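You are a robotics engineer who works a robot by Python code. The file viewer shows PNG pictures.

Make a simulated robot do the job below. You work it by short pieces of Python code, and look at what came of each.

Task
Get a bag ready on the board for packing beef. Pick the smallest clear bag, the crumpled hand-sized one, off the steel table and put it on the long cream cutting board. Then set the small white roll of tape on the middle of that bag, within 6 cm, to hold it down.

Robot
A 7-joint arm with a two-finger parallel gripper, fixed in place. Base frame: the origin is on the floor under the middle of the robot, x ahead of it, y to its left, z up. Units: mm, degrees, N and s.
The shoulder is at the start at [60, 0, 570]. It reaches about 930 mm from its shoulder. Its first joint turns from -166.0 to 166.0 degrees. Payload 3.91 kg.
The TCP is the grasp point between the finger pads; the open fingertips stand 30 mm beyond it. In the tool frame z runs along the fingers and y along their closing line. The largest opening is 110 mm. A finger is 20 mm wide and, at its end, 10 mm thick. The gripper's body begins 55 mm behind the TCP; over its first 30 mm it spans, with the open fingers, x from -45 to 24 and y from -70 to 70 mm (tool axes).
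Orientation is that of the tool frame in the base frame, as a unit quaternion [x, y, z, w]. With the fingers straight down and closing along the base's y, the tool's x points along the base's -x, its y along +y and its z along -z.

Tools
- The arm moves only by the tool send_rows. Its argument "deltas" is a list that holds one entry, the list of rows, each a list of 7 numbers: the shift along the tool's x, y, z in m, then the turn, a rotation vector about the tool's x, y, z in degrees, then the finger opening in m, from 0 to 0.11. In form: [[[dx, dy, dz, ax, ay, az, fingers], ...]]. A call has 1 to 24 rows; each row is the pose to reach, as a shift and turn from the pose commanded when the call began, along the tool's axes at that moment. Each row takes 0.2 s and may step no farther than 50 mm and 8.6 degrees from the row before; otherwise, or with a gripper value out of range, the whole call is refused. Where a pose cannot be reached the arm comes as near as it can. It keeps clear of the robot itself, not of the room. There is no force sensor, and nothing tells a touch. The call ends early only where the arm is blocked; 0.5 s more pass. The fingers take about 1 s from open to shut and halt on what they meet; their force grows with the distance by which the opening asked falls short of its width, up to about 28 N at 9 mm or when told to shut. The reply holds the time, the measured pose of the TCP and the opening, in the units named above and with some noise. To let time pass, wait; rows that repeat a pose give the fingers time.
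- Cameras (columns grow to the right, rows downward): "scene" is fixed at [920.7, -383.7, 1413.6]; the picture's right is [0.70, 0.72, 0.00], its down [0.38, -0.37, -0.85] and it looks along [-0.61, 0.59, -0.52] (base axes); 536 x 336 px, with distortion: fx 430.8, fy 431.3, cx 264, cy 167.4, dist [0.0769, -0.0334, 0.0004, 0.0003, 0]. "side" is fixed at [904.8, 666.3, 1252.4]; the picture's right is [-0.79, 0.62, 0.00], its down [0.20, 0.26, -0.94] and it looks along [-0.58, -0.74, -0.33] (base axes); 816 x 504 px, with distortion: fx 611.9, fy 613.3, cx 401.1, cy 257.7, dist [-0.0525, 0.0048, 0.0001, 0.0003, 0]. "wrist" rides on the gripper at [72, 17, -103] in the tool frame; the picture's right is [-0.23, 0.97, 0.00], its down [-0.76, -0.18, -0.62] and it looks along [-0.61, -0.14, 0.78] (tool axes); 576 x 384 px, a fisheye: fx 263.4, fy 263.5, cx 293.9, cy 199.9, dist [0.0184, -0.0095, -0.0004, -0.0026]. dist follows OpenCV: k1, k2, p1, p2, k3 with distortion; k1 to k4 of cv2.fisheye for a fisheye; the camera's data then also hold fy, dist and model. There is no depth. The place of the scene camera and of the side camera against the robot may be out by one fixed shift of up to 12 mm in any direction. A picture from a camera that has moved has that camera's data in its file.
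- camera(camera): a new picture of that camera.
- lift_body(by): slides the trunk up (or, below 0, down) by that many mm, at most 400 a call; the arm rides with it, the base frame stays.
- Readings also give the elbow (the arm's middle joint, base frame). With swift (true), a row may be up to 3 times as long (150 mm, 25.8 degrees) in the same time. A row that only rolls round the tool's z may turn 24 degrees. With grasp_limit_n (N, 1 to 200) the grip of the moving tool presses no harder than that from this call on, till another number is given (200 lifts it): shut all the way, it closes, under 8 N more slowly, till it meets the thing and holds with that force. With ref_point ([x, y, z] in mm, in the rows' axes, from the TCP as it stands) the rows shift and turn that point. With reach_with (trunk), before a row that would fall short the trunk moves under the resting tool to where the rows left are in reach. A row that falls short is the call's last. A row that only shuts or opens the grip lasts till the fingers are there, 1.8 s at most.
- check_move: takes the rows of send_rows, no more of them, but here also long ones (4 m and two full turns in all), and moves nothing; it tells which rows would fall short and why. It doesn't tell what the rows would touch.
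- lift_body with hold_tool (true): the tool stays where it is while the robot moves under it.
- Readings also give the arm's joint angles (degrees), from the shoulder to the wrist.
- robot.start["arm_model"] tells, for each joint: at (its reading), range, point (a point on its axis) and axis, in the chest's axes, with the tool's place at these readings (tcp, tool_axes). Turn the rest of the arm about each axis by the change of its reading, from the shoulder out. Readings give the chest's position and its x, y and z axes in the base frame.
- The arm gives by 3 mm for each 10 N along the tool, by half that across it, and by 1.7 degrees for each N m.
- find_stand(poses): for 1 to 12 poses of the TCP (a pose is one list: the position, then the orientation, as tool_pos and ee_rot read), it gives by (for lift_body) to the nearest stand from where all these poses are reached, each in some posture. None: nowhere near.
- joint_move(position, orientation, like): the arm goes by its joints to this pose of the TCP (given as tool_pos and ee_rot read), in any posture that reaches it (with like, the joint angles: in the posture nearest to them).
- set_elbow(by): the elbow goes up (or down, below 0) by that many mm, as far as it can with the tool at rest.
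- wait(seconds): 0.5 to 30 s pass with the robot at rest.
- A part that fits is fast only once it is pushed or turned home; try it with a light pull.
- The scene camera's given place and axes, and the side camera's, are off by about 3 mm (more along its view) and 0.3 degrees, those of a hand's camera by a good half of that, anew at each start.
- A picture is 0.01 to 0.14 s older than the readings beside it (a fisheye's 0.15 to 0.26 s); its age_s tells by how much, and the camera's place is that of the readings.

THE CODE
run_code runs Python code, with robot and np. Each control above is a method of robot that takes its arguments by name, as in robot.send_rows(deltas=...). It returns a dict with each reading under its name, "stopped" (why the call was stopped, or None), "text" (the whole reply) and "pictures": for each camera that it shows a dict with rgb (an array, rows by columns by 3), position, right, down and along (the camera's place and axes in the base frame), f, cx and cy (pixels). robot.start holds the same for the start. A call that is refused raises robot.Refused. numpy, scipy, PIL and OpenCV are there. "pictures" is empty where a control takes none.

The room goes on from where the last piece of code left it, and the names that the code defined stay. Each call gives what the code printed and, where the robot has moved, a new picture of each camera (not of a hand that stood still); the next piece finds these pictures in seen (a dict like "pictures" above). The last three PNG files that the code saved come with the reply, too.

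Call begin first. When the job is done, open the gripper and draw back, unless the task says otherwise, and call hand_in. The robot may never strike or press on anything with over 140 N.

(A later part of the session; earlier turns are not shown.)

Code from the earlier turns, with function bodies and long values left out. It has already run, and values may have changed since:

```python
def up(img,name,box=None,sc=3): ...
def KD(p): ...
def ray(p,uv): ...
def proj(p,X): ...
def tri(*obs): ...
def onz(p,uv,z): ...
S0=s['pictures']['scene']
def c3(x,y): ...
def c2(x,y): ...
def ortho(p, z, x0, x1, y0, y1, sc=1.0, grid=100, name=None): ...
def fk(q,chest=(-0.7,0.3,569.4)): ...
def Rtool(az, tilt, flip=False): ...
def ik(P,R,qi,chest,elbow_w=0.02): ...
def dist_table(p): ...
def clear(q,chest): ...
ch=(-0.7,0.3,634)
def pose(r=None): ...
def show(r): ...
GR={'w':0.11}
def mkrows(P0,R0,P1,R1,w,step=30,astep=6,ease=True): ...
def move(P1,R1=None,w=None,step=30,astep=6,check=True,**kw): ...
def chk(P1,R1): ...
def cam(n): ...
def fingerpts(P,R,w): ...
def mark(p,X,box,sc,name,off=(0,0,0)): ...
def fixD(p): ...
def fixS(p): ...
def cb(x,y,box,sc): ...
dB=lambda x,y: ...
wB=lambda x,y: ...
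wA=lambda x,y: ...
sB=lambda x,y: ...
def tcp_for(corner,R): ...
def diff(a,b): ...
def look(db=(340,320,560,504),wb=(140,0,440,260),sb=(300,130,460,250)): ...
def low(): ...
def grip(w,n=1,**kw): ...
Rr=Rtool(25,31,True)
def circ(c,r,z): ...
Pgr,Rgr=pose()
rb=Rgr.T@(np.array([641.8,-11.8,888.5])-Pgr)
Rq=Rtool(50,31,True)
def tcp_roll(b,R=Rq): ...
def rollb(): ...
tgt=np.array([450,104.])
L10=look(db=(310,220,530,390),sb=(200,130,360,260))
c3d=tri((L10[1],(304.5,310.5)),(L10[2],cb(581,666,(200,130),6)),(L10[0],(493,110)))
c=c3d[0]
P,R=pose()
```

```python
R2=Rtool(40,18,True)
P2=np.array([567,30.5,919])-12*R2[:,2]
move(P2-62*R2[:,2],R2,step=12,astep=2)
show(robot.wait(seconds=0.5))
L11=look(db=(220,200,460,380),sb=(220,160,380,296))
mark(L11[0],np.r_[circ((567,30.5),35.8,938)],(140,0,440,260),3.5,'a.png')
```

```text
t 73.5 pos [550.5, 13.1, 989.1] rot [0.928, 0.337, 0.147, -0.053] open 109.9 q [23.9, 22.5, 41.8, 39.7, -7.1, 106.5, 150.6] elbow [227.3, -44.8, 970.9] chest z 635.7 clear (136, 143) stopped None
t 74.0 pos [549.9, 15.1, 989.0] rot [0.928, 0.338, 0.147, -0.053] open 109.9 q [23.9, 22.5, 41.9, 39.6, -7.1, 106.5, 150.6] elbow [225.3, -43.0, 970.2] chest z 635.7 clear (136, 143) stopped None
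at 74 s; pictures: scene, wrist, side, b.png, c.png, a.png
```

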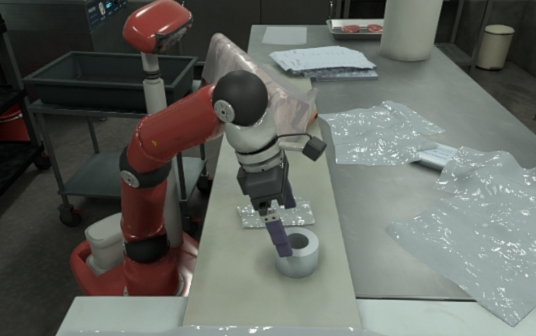

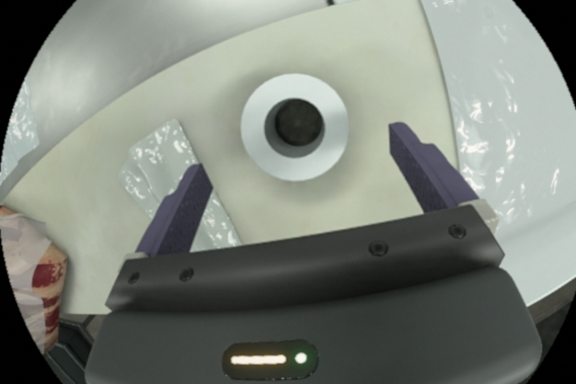

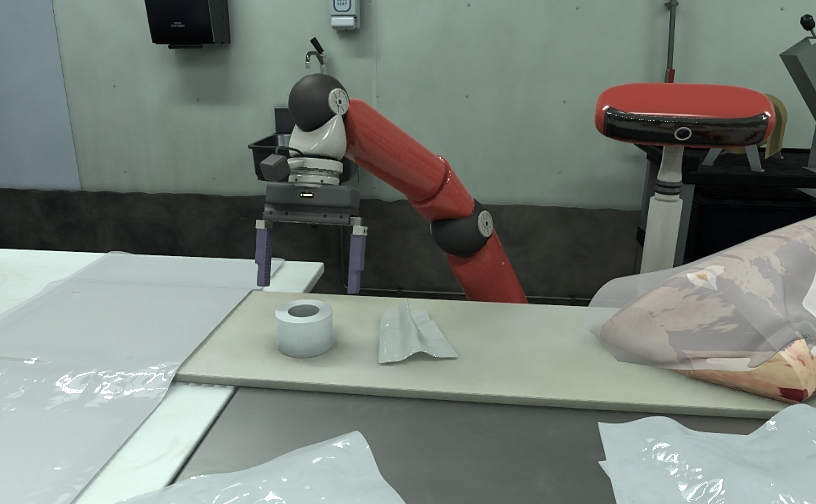

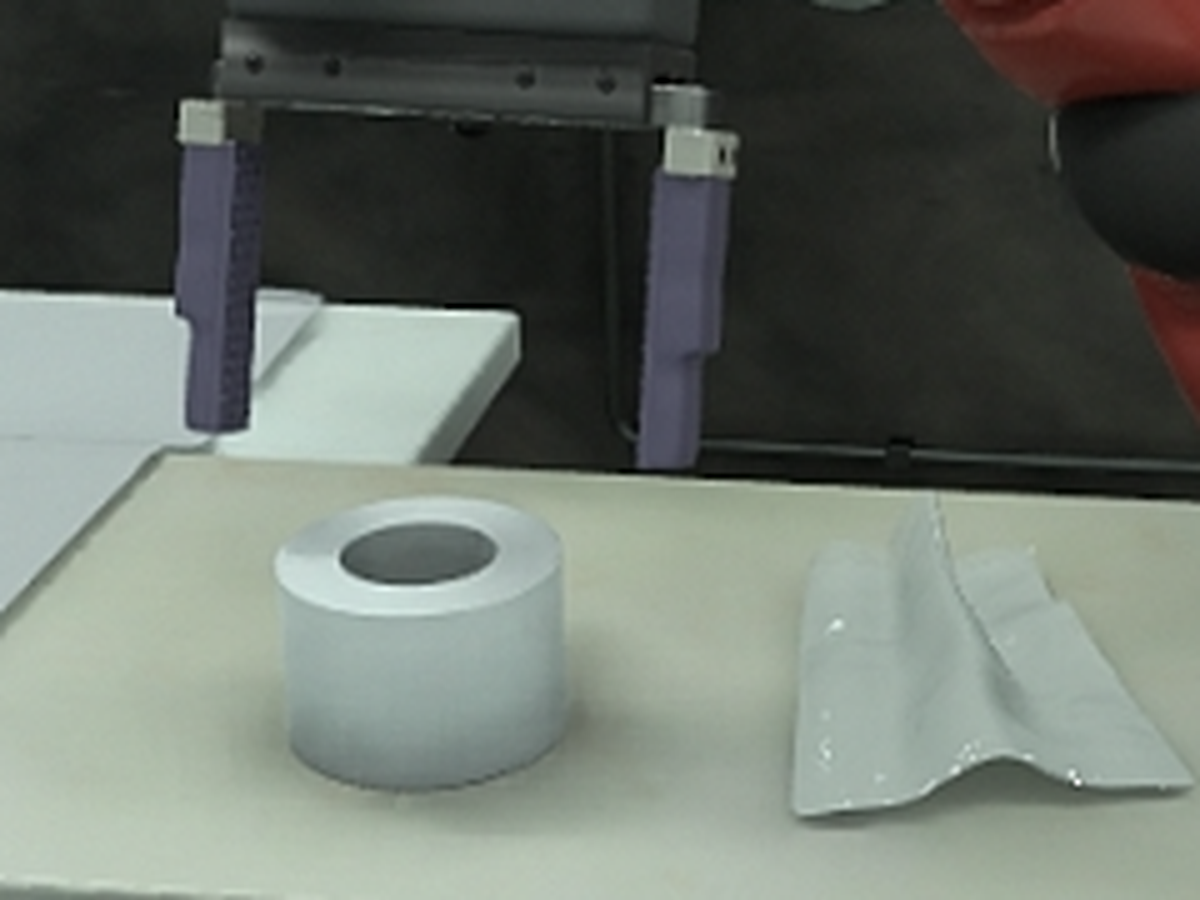

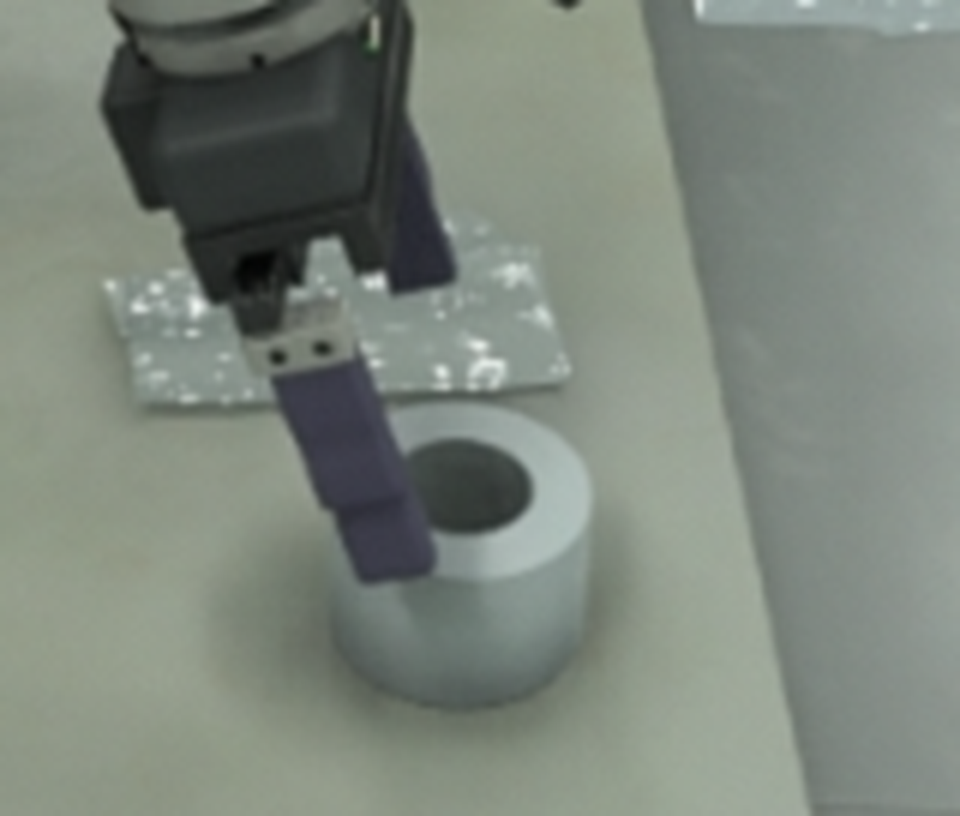

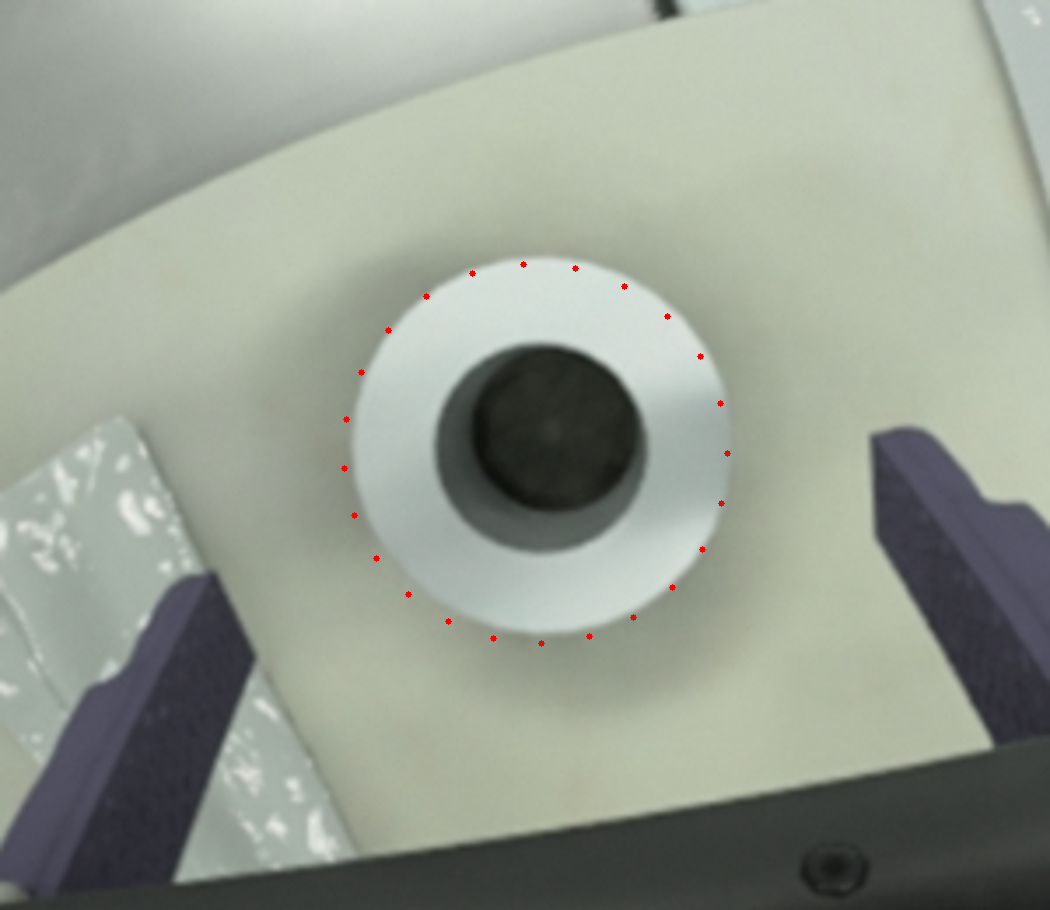

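```python
c=onz(L11[0],cb(542,446,(140,0),3.5),937.5);print(c)
c=(c+np.array([567,30.9,937.5]))/2
P2=np.array([c[0],c[1],918])-12*R2[:,2]
move(P2,R2,step=6,astep=2);print(P2,low())
grip(0.08,n=1)
grip(0.0,n=1,grasp_limit_n=200)
Pgr,Rgr=pose();print(low())
rb=Rgr.T@(np.array([c[0],c[1],888.5])-Pgr);print(rb)
La=cam('wrist')
move(Pgr+[0,0,8],R2,step=2,astep=1)
show(robot.wait(seconds=3))
L12=look(db=(220,220,460,380),sb=(220,160,380,296))
up(diff(L12[0]['rgb'],La['rgb']),'a.png',(140,0,440,260),3.5)
```

```text
[569.7  29.9 937.5]
t 76.5 pos [564.5, 29.3, 927.9] rot [0.928, 0.338, 0.147, -0.053] open 109.9 q [30.2, 18.7, 44.4, 57.6, -4.2, 92.8, 150.1] elbow [200.8, -48.9, 980.9] chest z 635.5 clear (156, 151) stopped None
[565.50935098  28.01641246 929.4126782 ] [564.3  29.1 896.3]
t 77.7 pos [562.4, 27.2, 928.4] rot [0.928, 0.338, 0.145, -0.054] open 79.9 q [30.2, 18.7, 44.4, 57.5, -4.2, 92.9, 150.0] elbow [200.8, -48.9, 980.9] chest z 635.5 clear (156, 151) stopped None
t 78.7 pos [564.0, 28.3, 928.6] rot [0.928, 0.338, 0.144, -0.054] open 71.3 q [29.9, 18.9, 44.3, 57.2, -4.5, 93.2, 150.2] elbow [200.7, -49.8, 982.2] chest z 635.5 clear (155, 150) stopped None
[563.6  28.1 897. ]
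[-7.73180846  1.30722264 39.62136806]
t 79.8 pos [565.9, 28.4, 936.9] rot [0.928, 0.338, 0.147, -0.055] open 71.3 q [29.3, 19.3, 44.2, 55.3, -4.6, 94.3, 150.4] elbow [203.1, -52.0, 976.9] chest z 635.5 clear (153, 151) stopped None
t 82.8 pos [566.0, 28.6, 936.9] rot [0.928, 0.338, 0.148, -0.055] open 71.3 q [29.3, 19.3, 44.2, 55.3, -4.6, 94.3, 150.4] elbow [203.1, -52.0, 976.9] chest z 635.5 clear (153, 151) stopped None
at 83 s; pictures: scene, wrist, side, b.png, c.png, a.png
```

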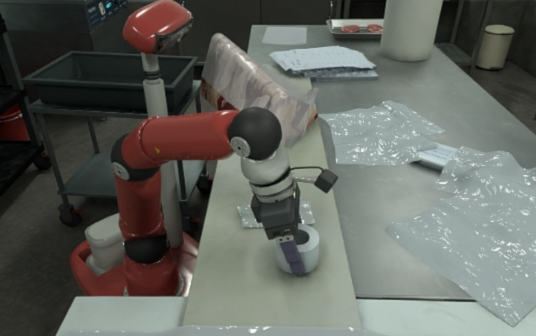

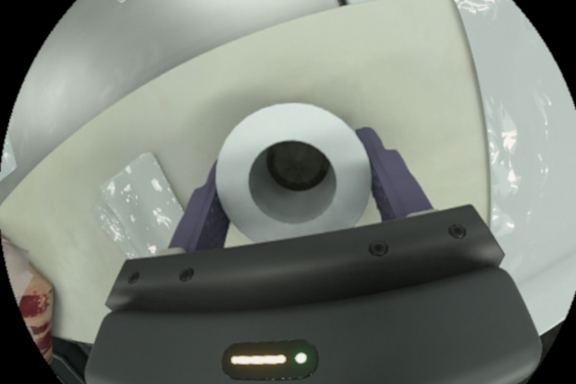

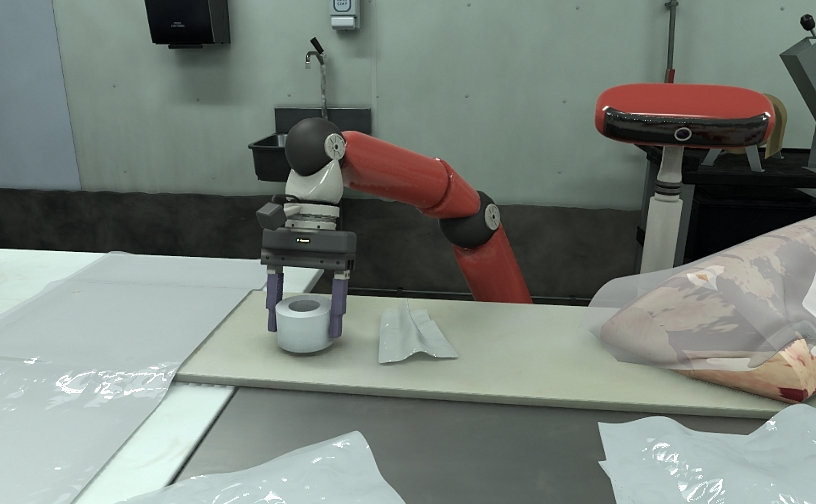

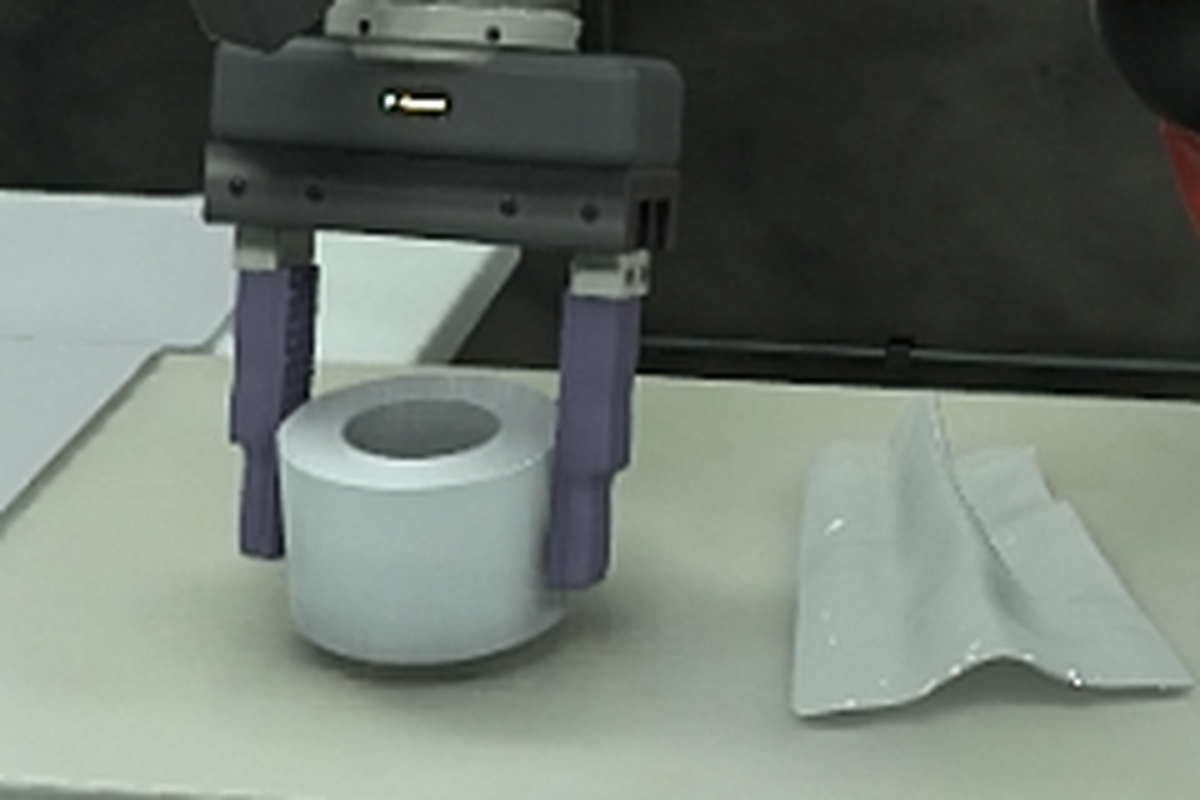

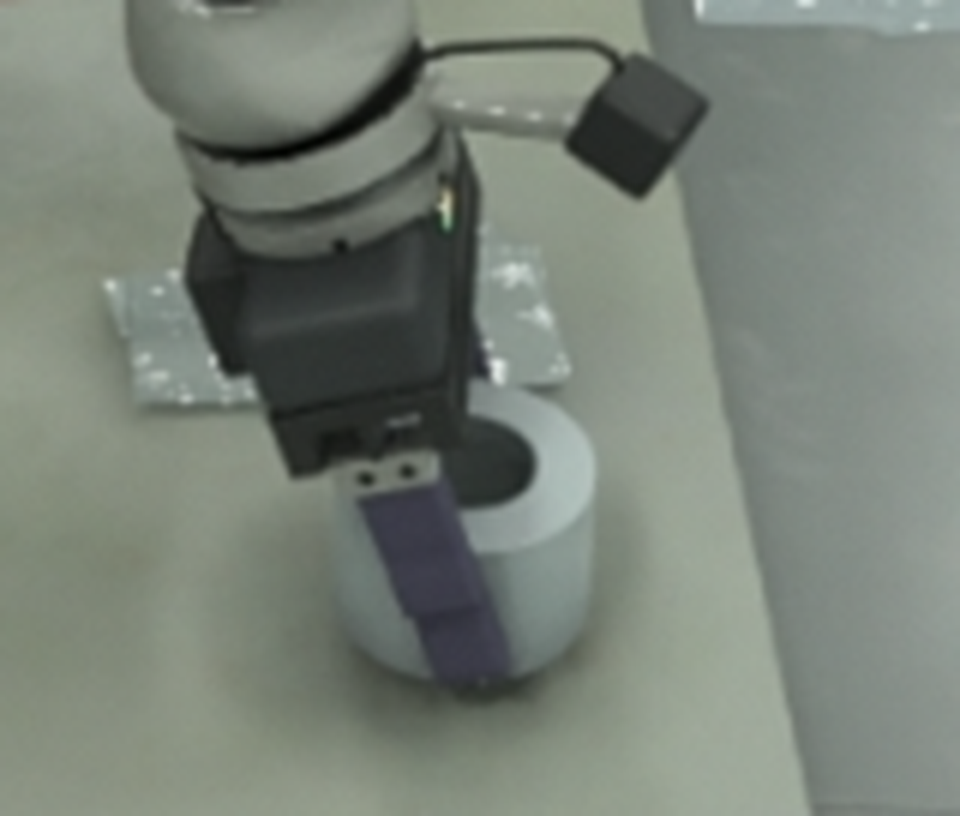

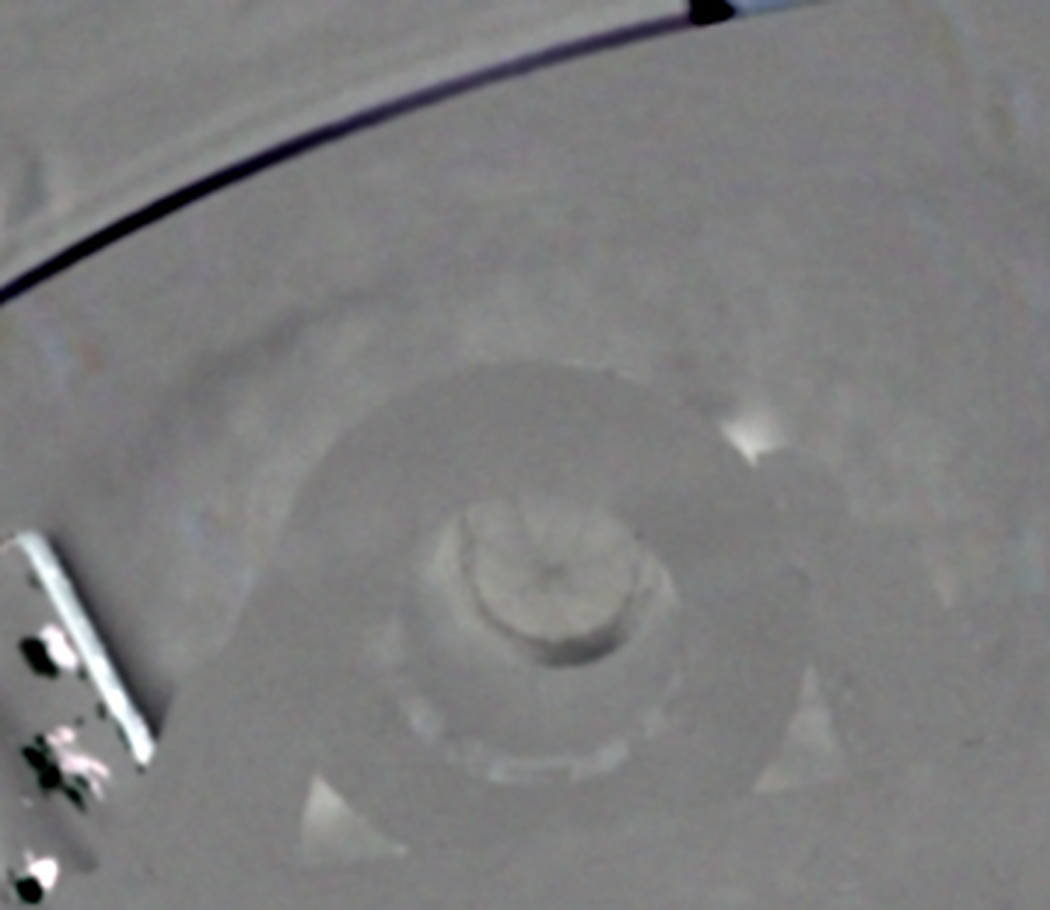

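```python
R3=Rtool(45,18,True)
move(tcp_roll([560,35,918],R2),R2,step=4,astep=1)
r=move(tcp_roll([505,70,920],R2),R2,step=6,astep=1)
if r['opening']>65:
    r=move(tcp_roll([*tgt,920],R3),R3,step=6,astep=1)
show(robot.wait(seconds=0.5));print(rollb())
L13=look(db=(310,220,530,390),sb=(200,130,360,260))
```

```text
t 84.2 pos [553.8, 32.3, 958.2] rot [0.928, 0.338, 0.149, -0.05] open 71.3 q [27.6, 19.0, 43.9, 51.4, -5.2, 97.9, 151.3] elbow [203.8, -44.6, 978.4] chest z 635.5 clear (151, 154) stopped None
t 86.9 pos [499.2, 69.1, 960.8] rot [0.928, 0.337, 0.146, -0.054] open 71.3 q [32.1, 8.3, 44.0, 63.7, 3.1, 94.4, 151.5] elbow [142.4, -18.9, 1001.5] chest z 635.5 clear (174, 181) stopped None
t 89.4 pos [446.2, 100.3, 959.5] rot [0.913, 0.376, 0.145, -0.059] open 71.3 q [34.9, -1.8, 42.1, 72.9, 12.1, 93.8, 144.9] elbow [86.6, 10.6, 1009.3] chest z 635.4 clear (186, 194) stopped None
t 89.9 pos [446.3, 100.5, 959.5] rot [0.913, 0.376, 0.144, -0.06] open 71.3 q [34.9, -1.8, 42.2, 72.9, 12.1, 93.8, 145.0] elbow [86.6, 10.6, 1009.3] chest z 635.4 clear (186, 194) stopped None
[450.6 103.  919.4]
at 90 s; pictures: scene, wrist, side, a.png, b.png, c.png
```

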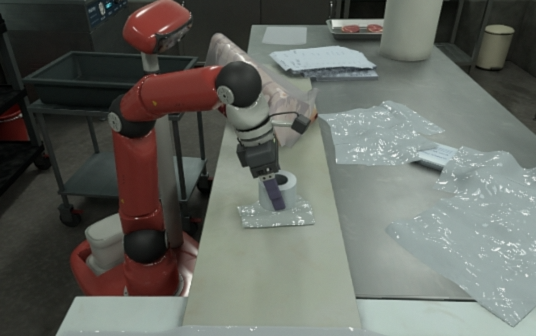

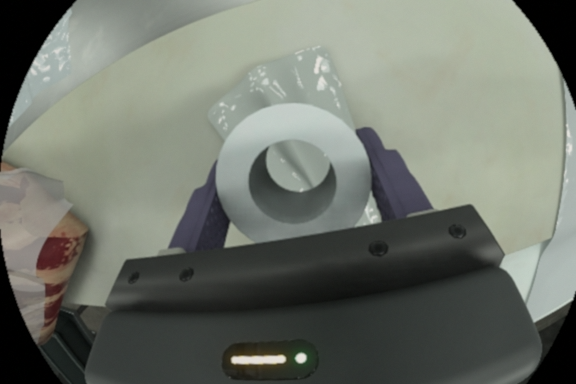

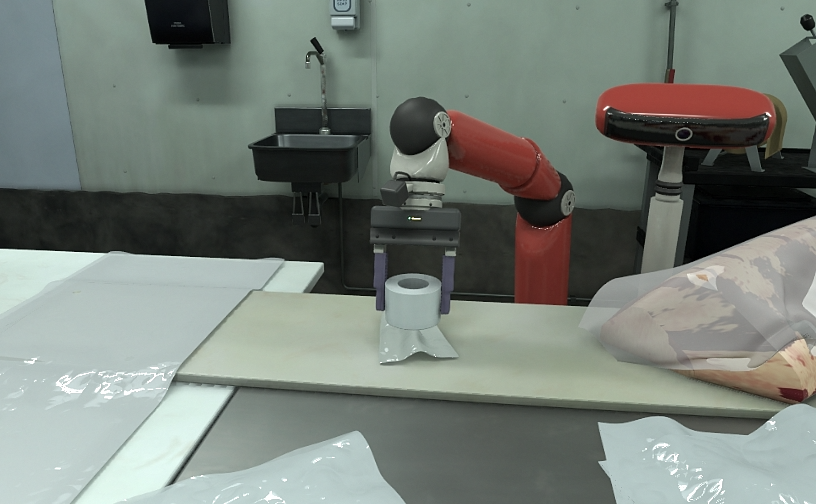

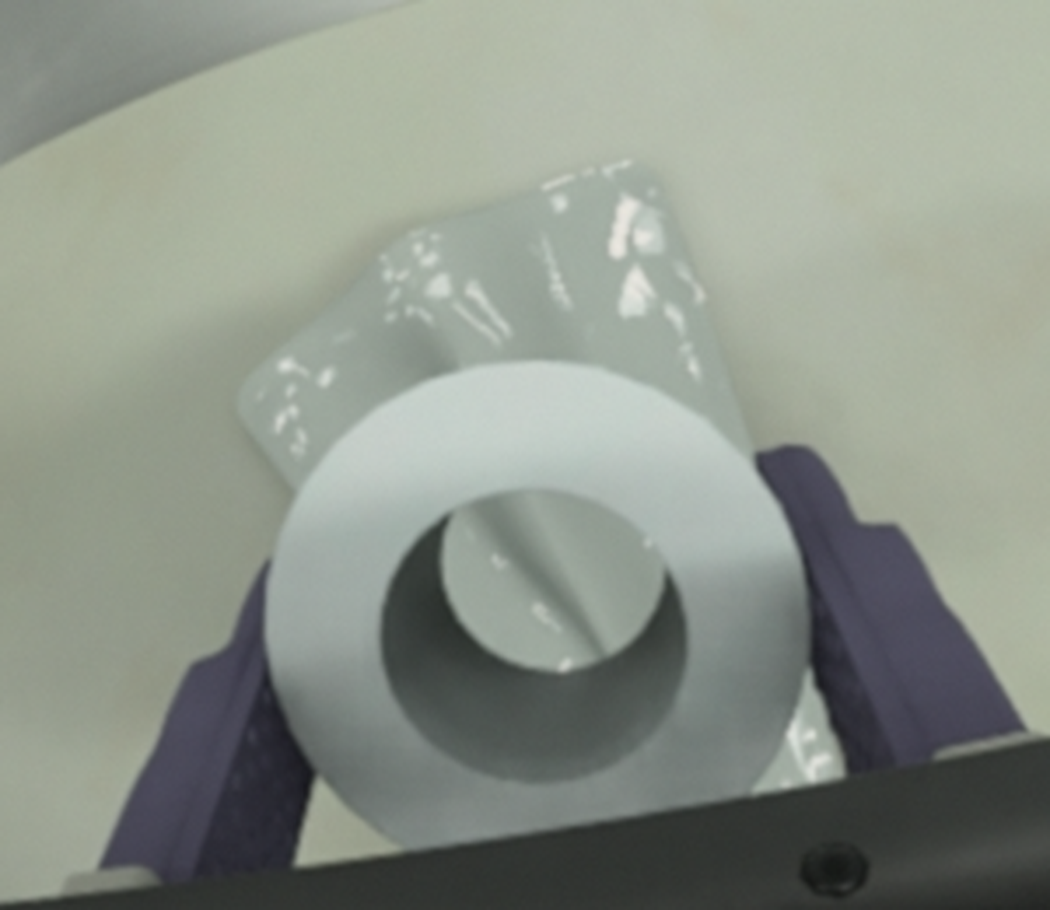

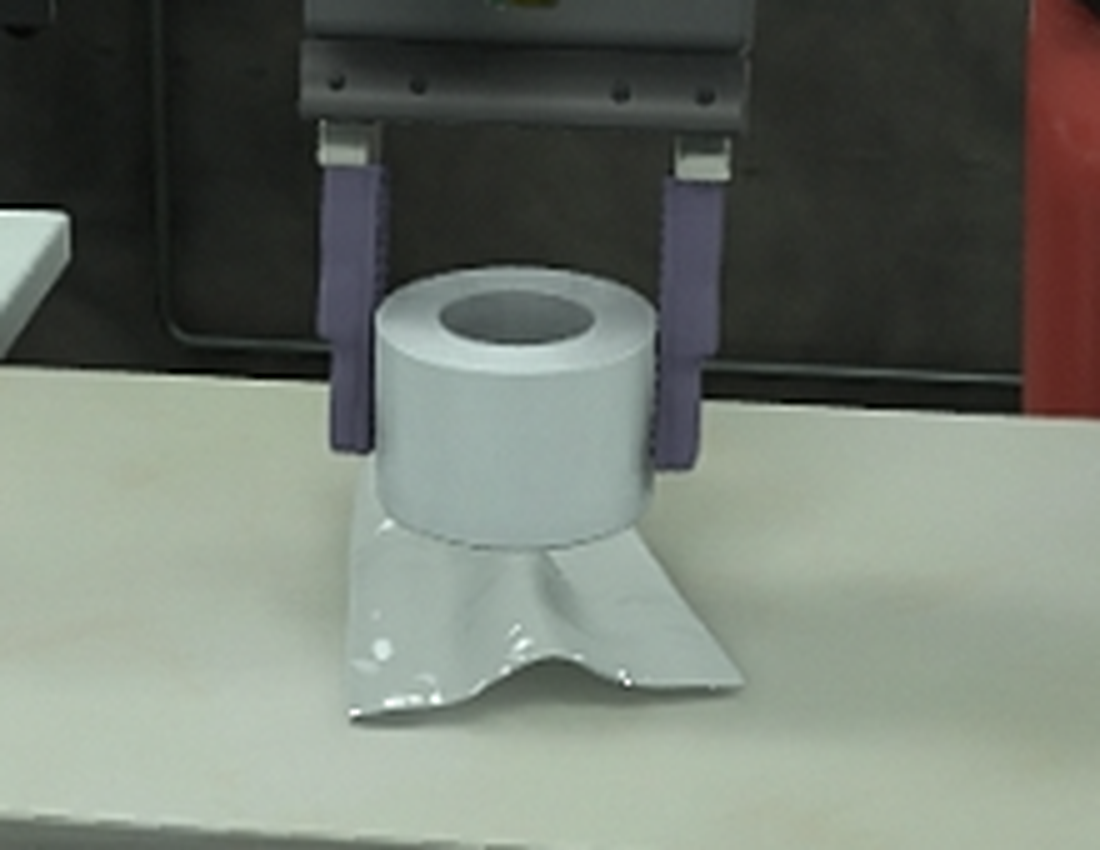

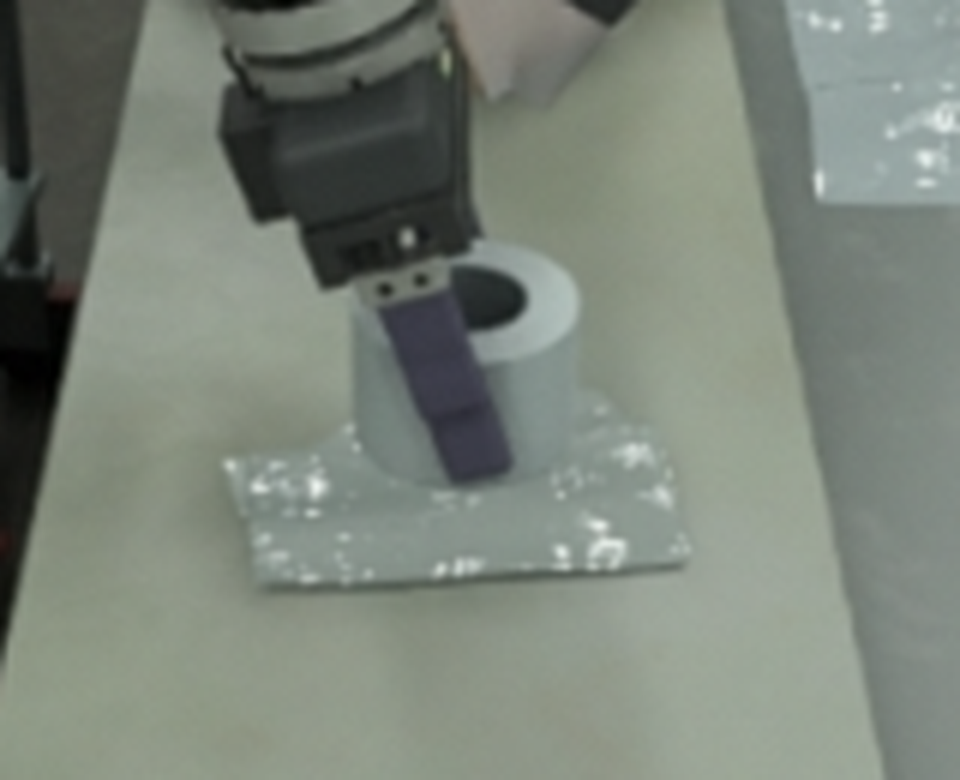

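```python
move(tcp_roll([*tgt,902],R3),R3,step=2,astep=1);print(rollb())
Dm=cam('side')
move(tcp_roll([*tgt,894],R3),R3,step=1,astep=1)
show(robot.wait(seconds=0.5));print(rollb())
L14=look(db=(310,220,530,390),sb=(200,130,360,260))
```

```text
t 91.9 pos [447.7, 101.2, 942.5] rot [0.911, 0.381, 0.144, -0.06] open 71.3 q [35.2, -3.3, 41.2, 77.3, 13.4, 90.9, 142.9] elbow [80.0, 16.8, 1010.0] chest z 635.4 clear (188, 190) stopped None
[452.1 103.7 902.4]
t 94.0 pos [443.4, 101.4, 933.3] rot [0.913, 0.376, 0.147, -0.061] open 71.3 q [35.5, -4.9, 40.2, 80.2, 14.9, 89.2, 141.8] elbow [74.8, 20.1, 1010.7] chest z 635.4 clear (189, 188) stopped None
t 94.5 pos [443.4, 101.4, 933.5] rot [0.913, 0.376, 0.147, -0.061] open 71.3 q [35.5, -4.9, 40.2, 80.2, 14.8, 89.2, 141.8] elbow [74.8, 20.1, 1010.7] chest z 635.4 clear (189, 188) stopped None
[447.9 104.1 893.5]
at 95 s; pictures: scene, wrist, side, a.png, b.png, c.png
```

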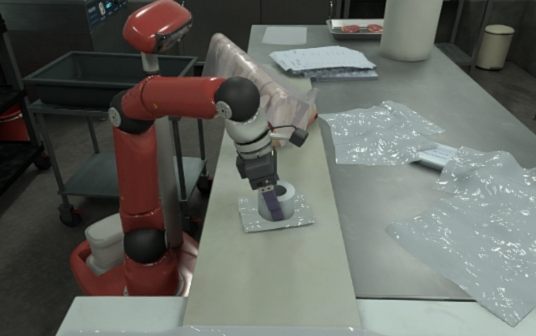

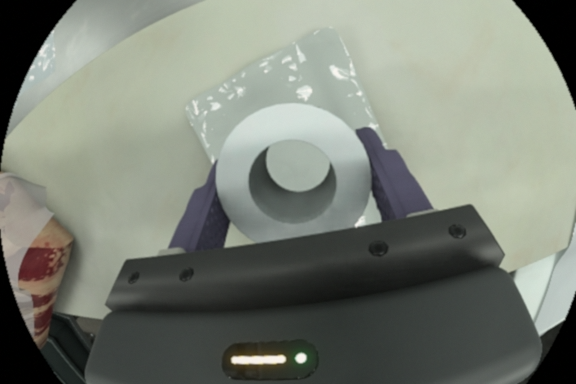

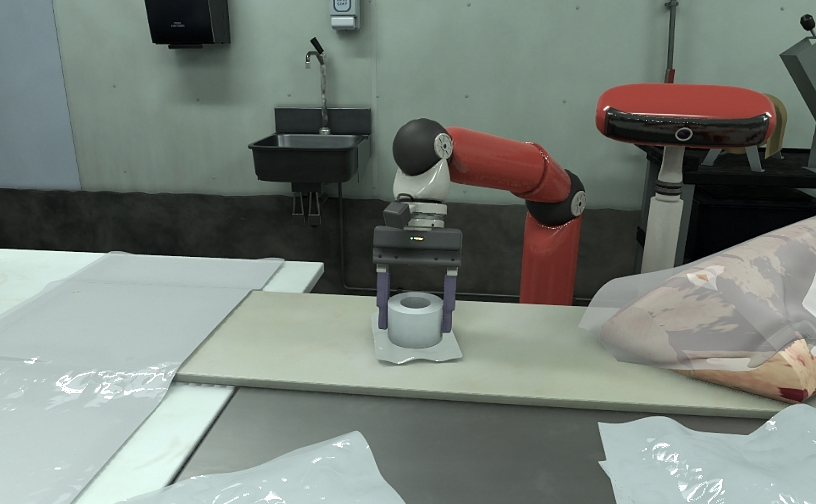

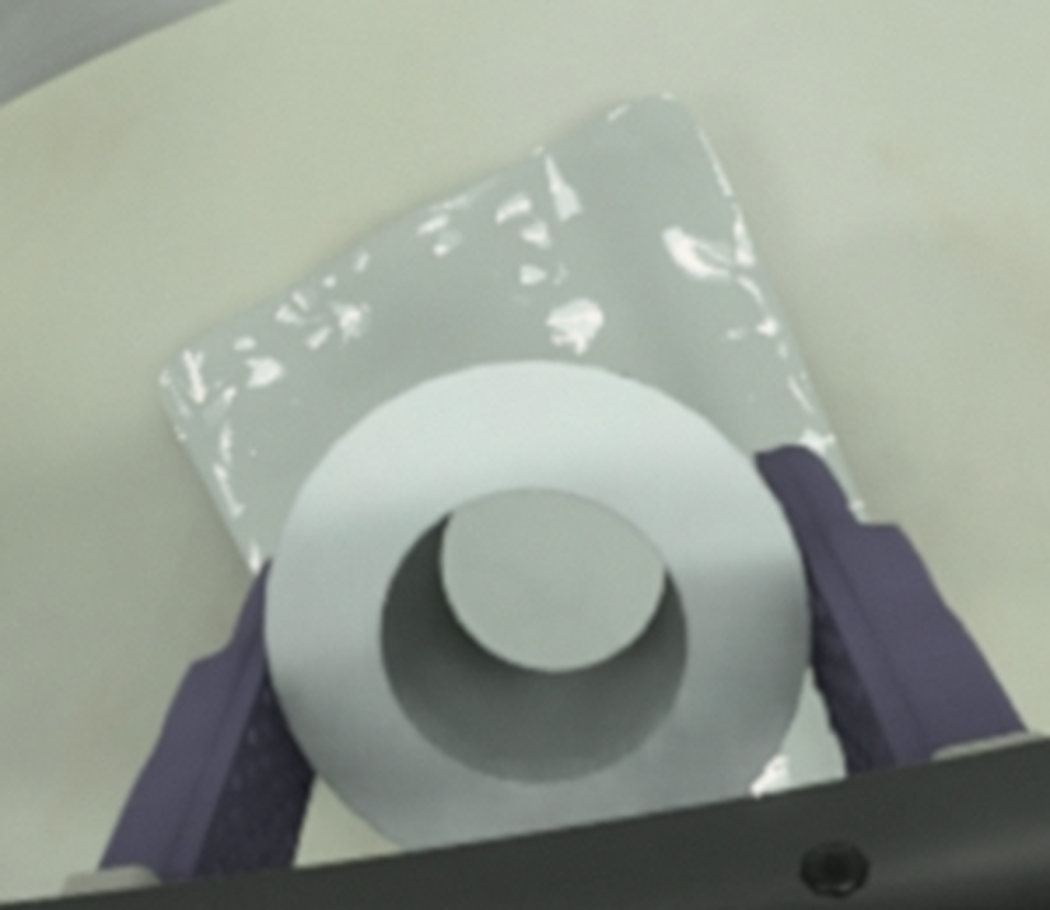

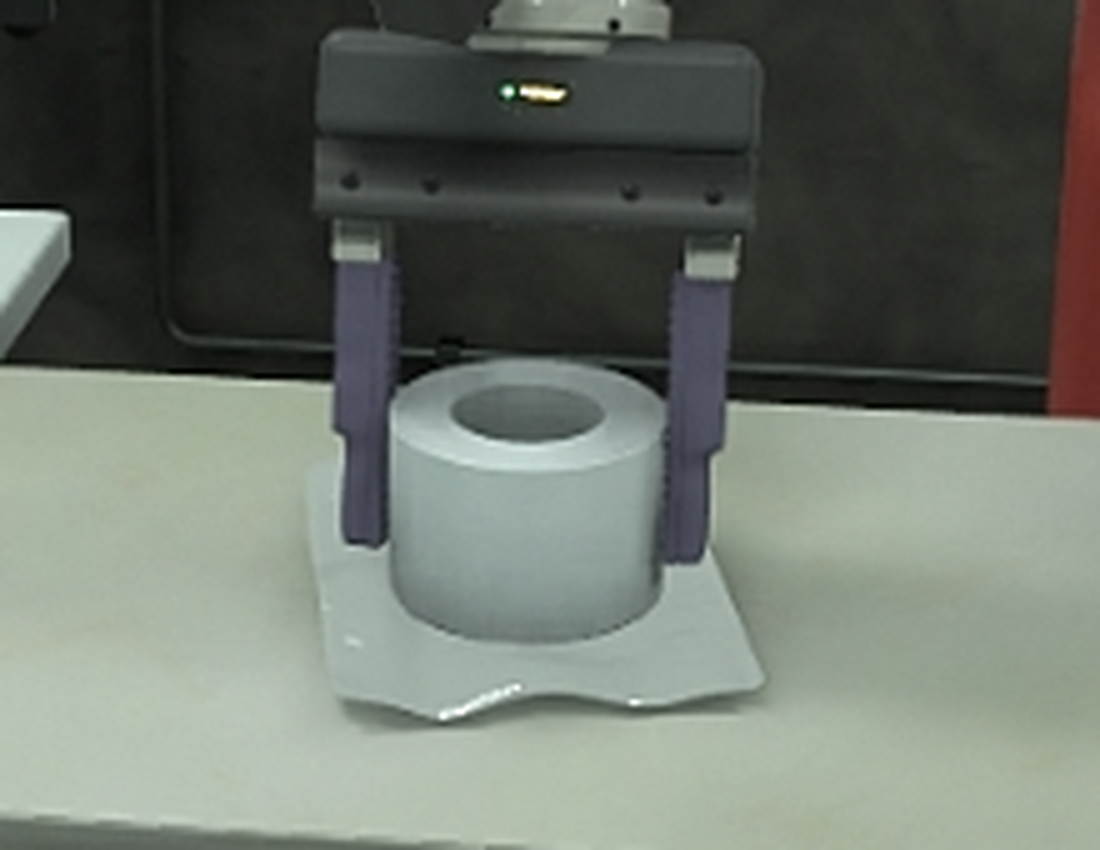

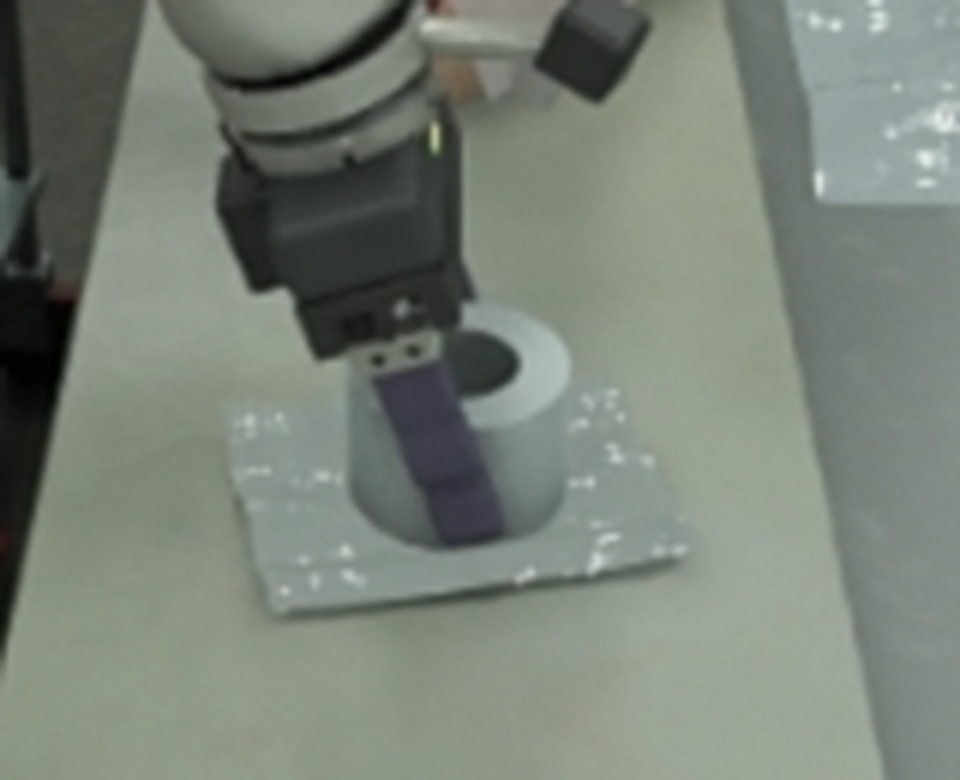

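```python
P,R=pose()
move(P+[0,0,-3.2],R,step=0.8);print(rollb())
GR['w']=0.073
grip(0.11,n=3)
show(robot.wait(seconds=1))
L15=look(db=(310,220,530,390),sb=(200,130,360,260))
```

```text
t 95.6 pos [444.5, 102.1, 932.4] rot [0.913, 0.376, 0.148, -0.06] open 71.3 q [35.5, -5.0, 40.2, 80.6, 14.8, 88.8, 141.8] elbow [70.1, 22.2, 1009.6] chest z 635.4 clear (189, 187) stopped None
[449.1 104.7 892.4]
t 97.3 pos [443.7, 101.7, 930.4] rot [0.913, 0.376, 0.146, -0.06] open 110.0 q [35.4, -4.9, 40.3, 80.7, 14.6, 88.8, 141.9] elbow [71.8, 21.3, 1010.4] chest z 635.4 clear (189, 186) stopped None
t 98.3 pos [443.7, 101.7, 930.4] rot [0.913, 0.376, 0.146, -0.06] open 110.0 q [35.4, -4.9, 40.3, 80.7, 14.6, 88.8, 141.9] elbow [71.8, 21.3, 1010.4] chest z 635.4 clear (189, 186) stopped None
at 98 s; pictures: scene, wrist, side, a.png, b.png, c.png
```

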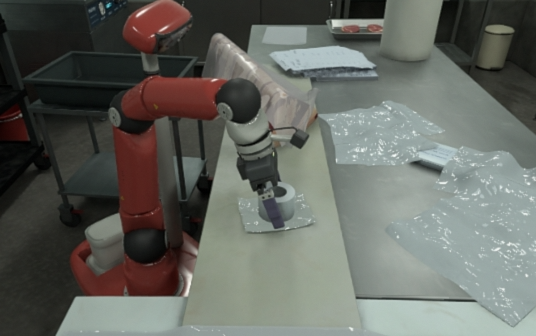

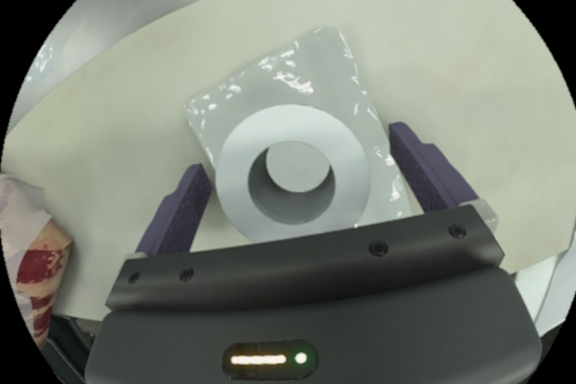

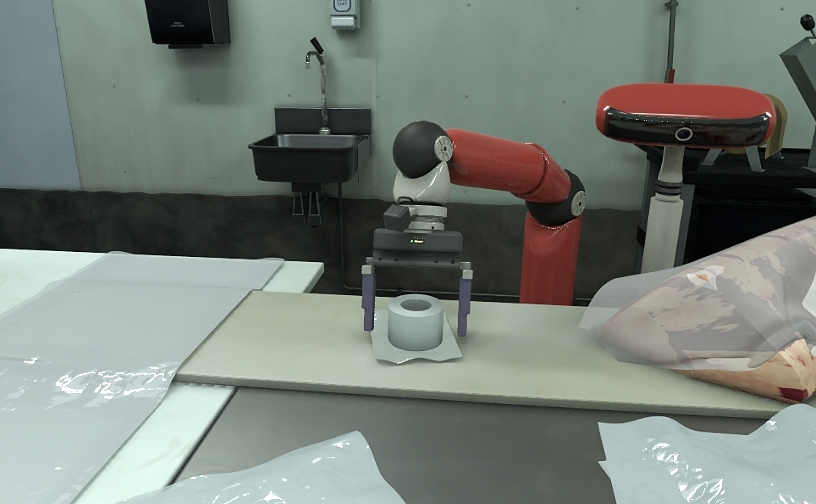

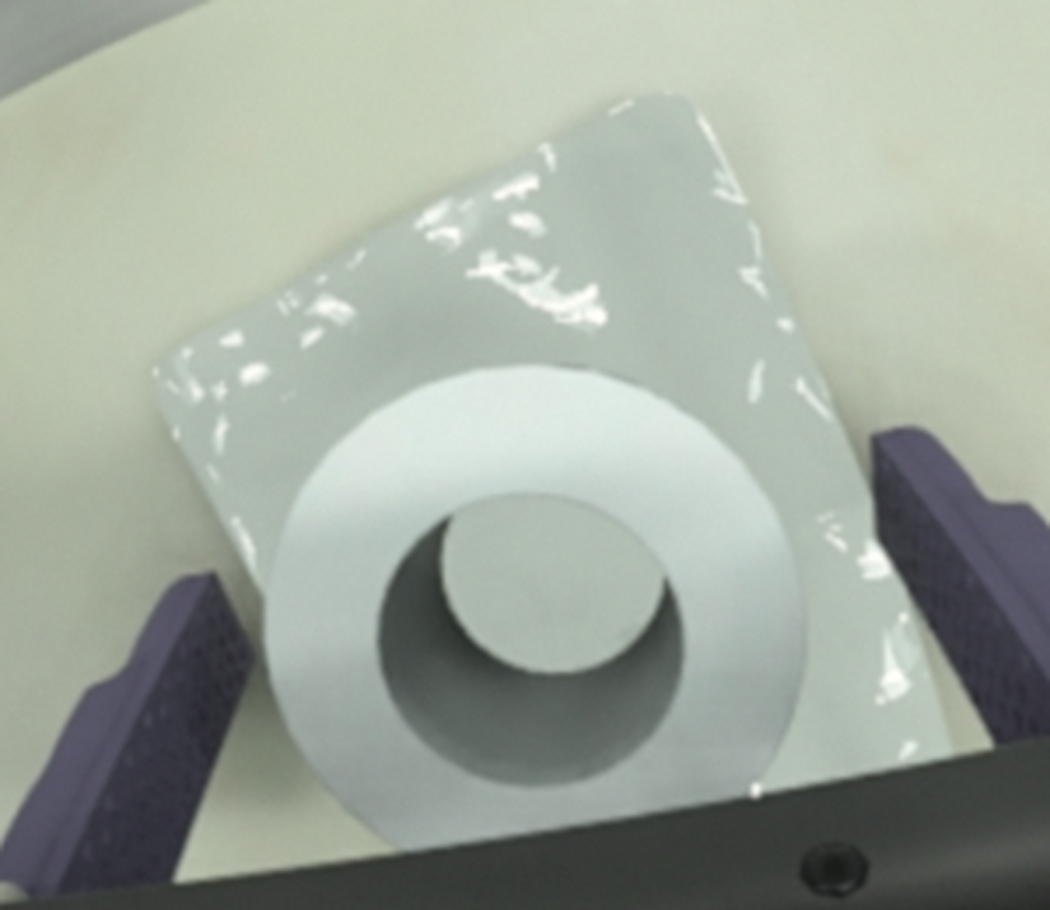

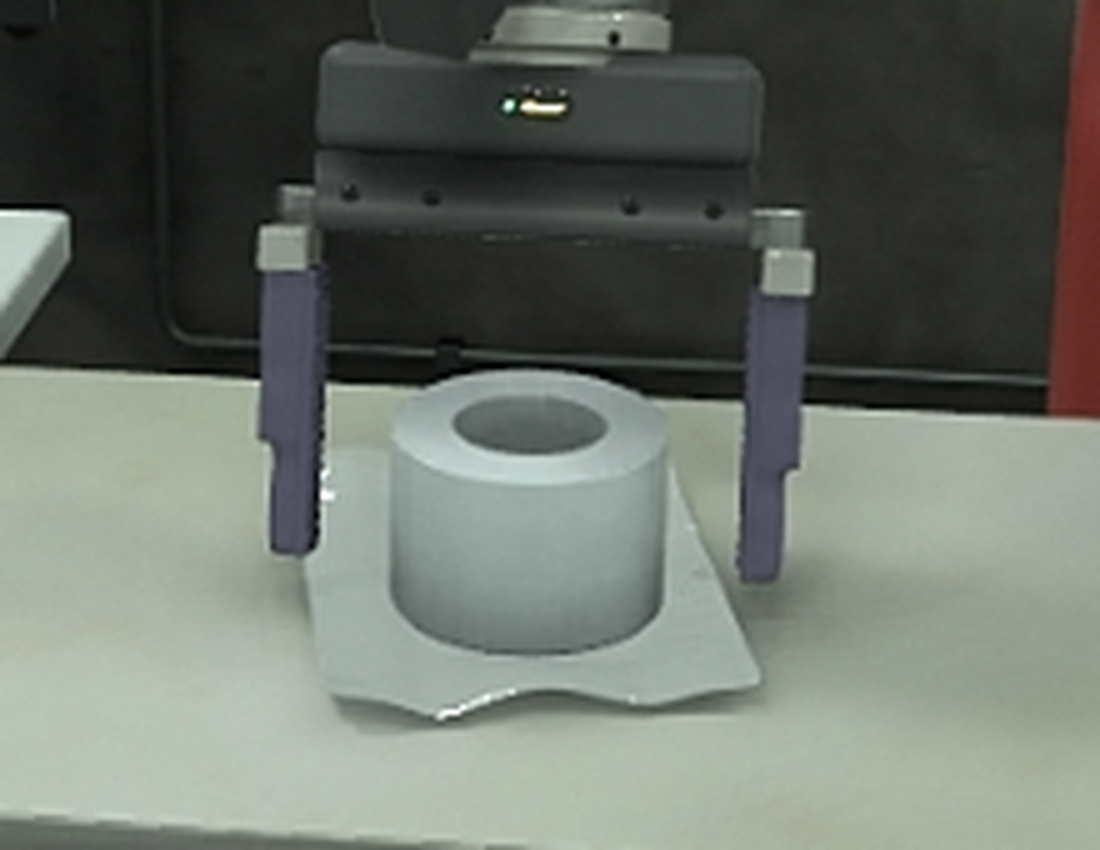

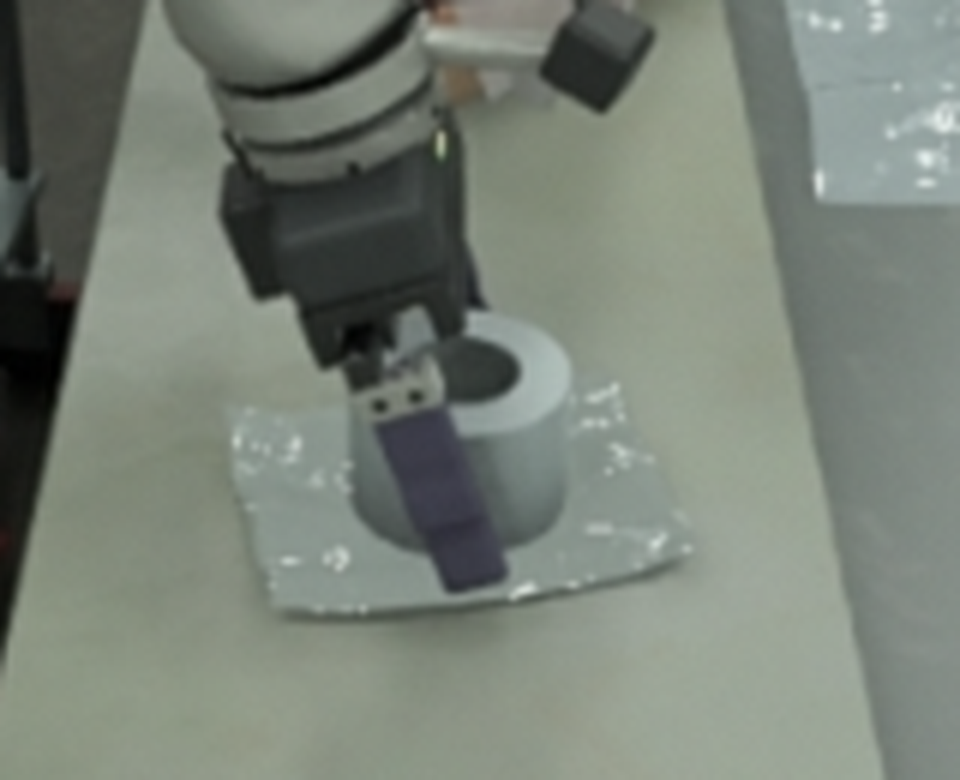

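```python
P,R=pose()
move(P+[-5,-5,30],R,step=5)
move([435,92,1005],Rtool(45,26,True),step=10,astep=2)
show(robot.wait(seconds=0.5))
W=cam('wrist')
ortho(W,893,330,570,-20,230,4,grid=50,name='a.png')
chk([370,-60,1020],Rtool(15,26,True))
move([385,-30,1020],Rtool(20,26,True),step=15,astep=3)
show(robot.wait(seconds=4))
Sf=cam('scene');Df=cam('side')
up(diff(Sf['rgb'],S0['rgb']),'b.png',None,2.5);up(Df['rgb'],'c.png',(320,260,520,390),6)
```

```text
t 99.9 pos [440.3, 96.0, 959.4] rot [0.913, 0.376, 0.146, -0.06] open 110.0 q [35.1, -3.6, 40.2, 74.3, 13.8, 94.0, 143.2] elbow [77.4, 19.3, 1011.1] chest z 635.4 clear (188, 197) stopped None
t 101.2 pos [433.8, 92.0, 1007.3] rot [0.899, 0.375, 0.208, -0.086] open 110.0 q [36.3, -4.8, 36.3, 68.7, 20.9, 95.3, 140.8] elbow [72.5, 16.3, 1009.9] chest z 635.4 clear (190, 212) stopped None
t 101.7 pos [433.8, 92.1, 1007.0] rot [0.899, 0.375, 0.208, -0.086] open 110.0 q [36.3, -4.8, 36.3, 68.8, 20.9, 95.3, 140.8] elbow [74.0, 20.9, 1010.9] chest z 635.4 clear (190, 212) stopped None
every row is in reach
t 104.1 pos [385.3, -29.0, 1019.4] rot [0.959, 0.171, 0.222, -0.041] open 110.0 q [49.7, -13.8, 23.2, 74.4, 24.4, 98.4, 141.6] elbow [33.6, 51.7, 1004.1] chest z 635.0 clear (193, 222) stopped None
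t 108.1 pos [385.2, -28.9, 1019.5] rot [0.96, 0.166, 0.222, -0.038] open 110.0 q [49.8, -13.9, 23.4, 74.4, 24.2, 98.3, 142.1] elbow [33.2, 51.1, 1006.0] chest z 635.0 clear (193, 222) stopped None
at 108 s; pictures: scene, wrist, side, a.png, b.png, c.png
```

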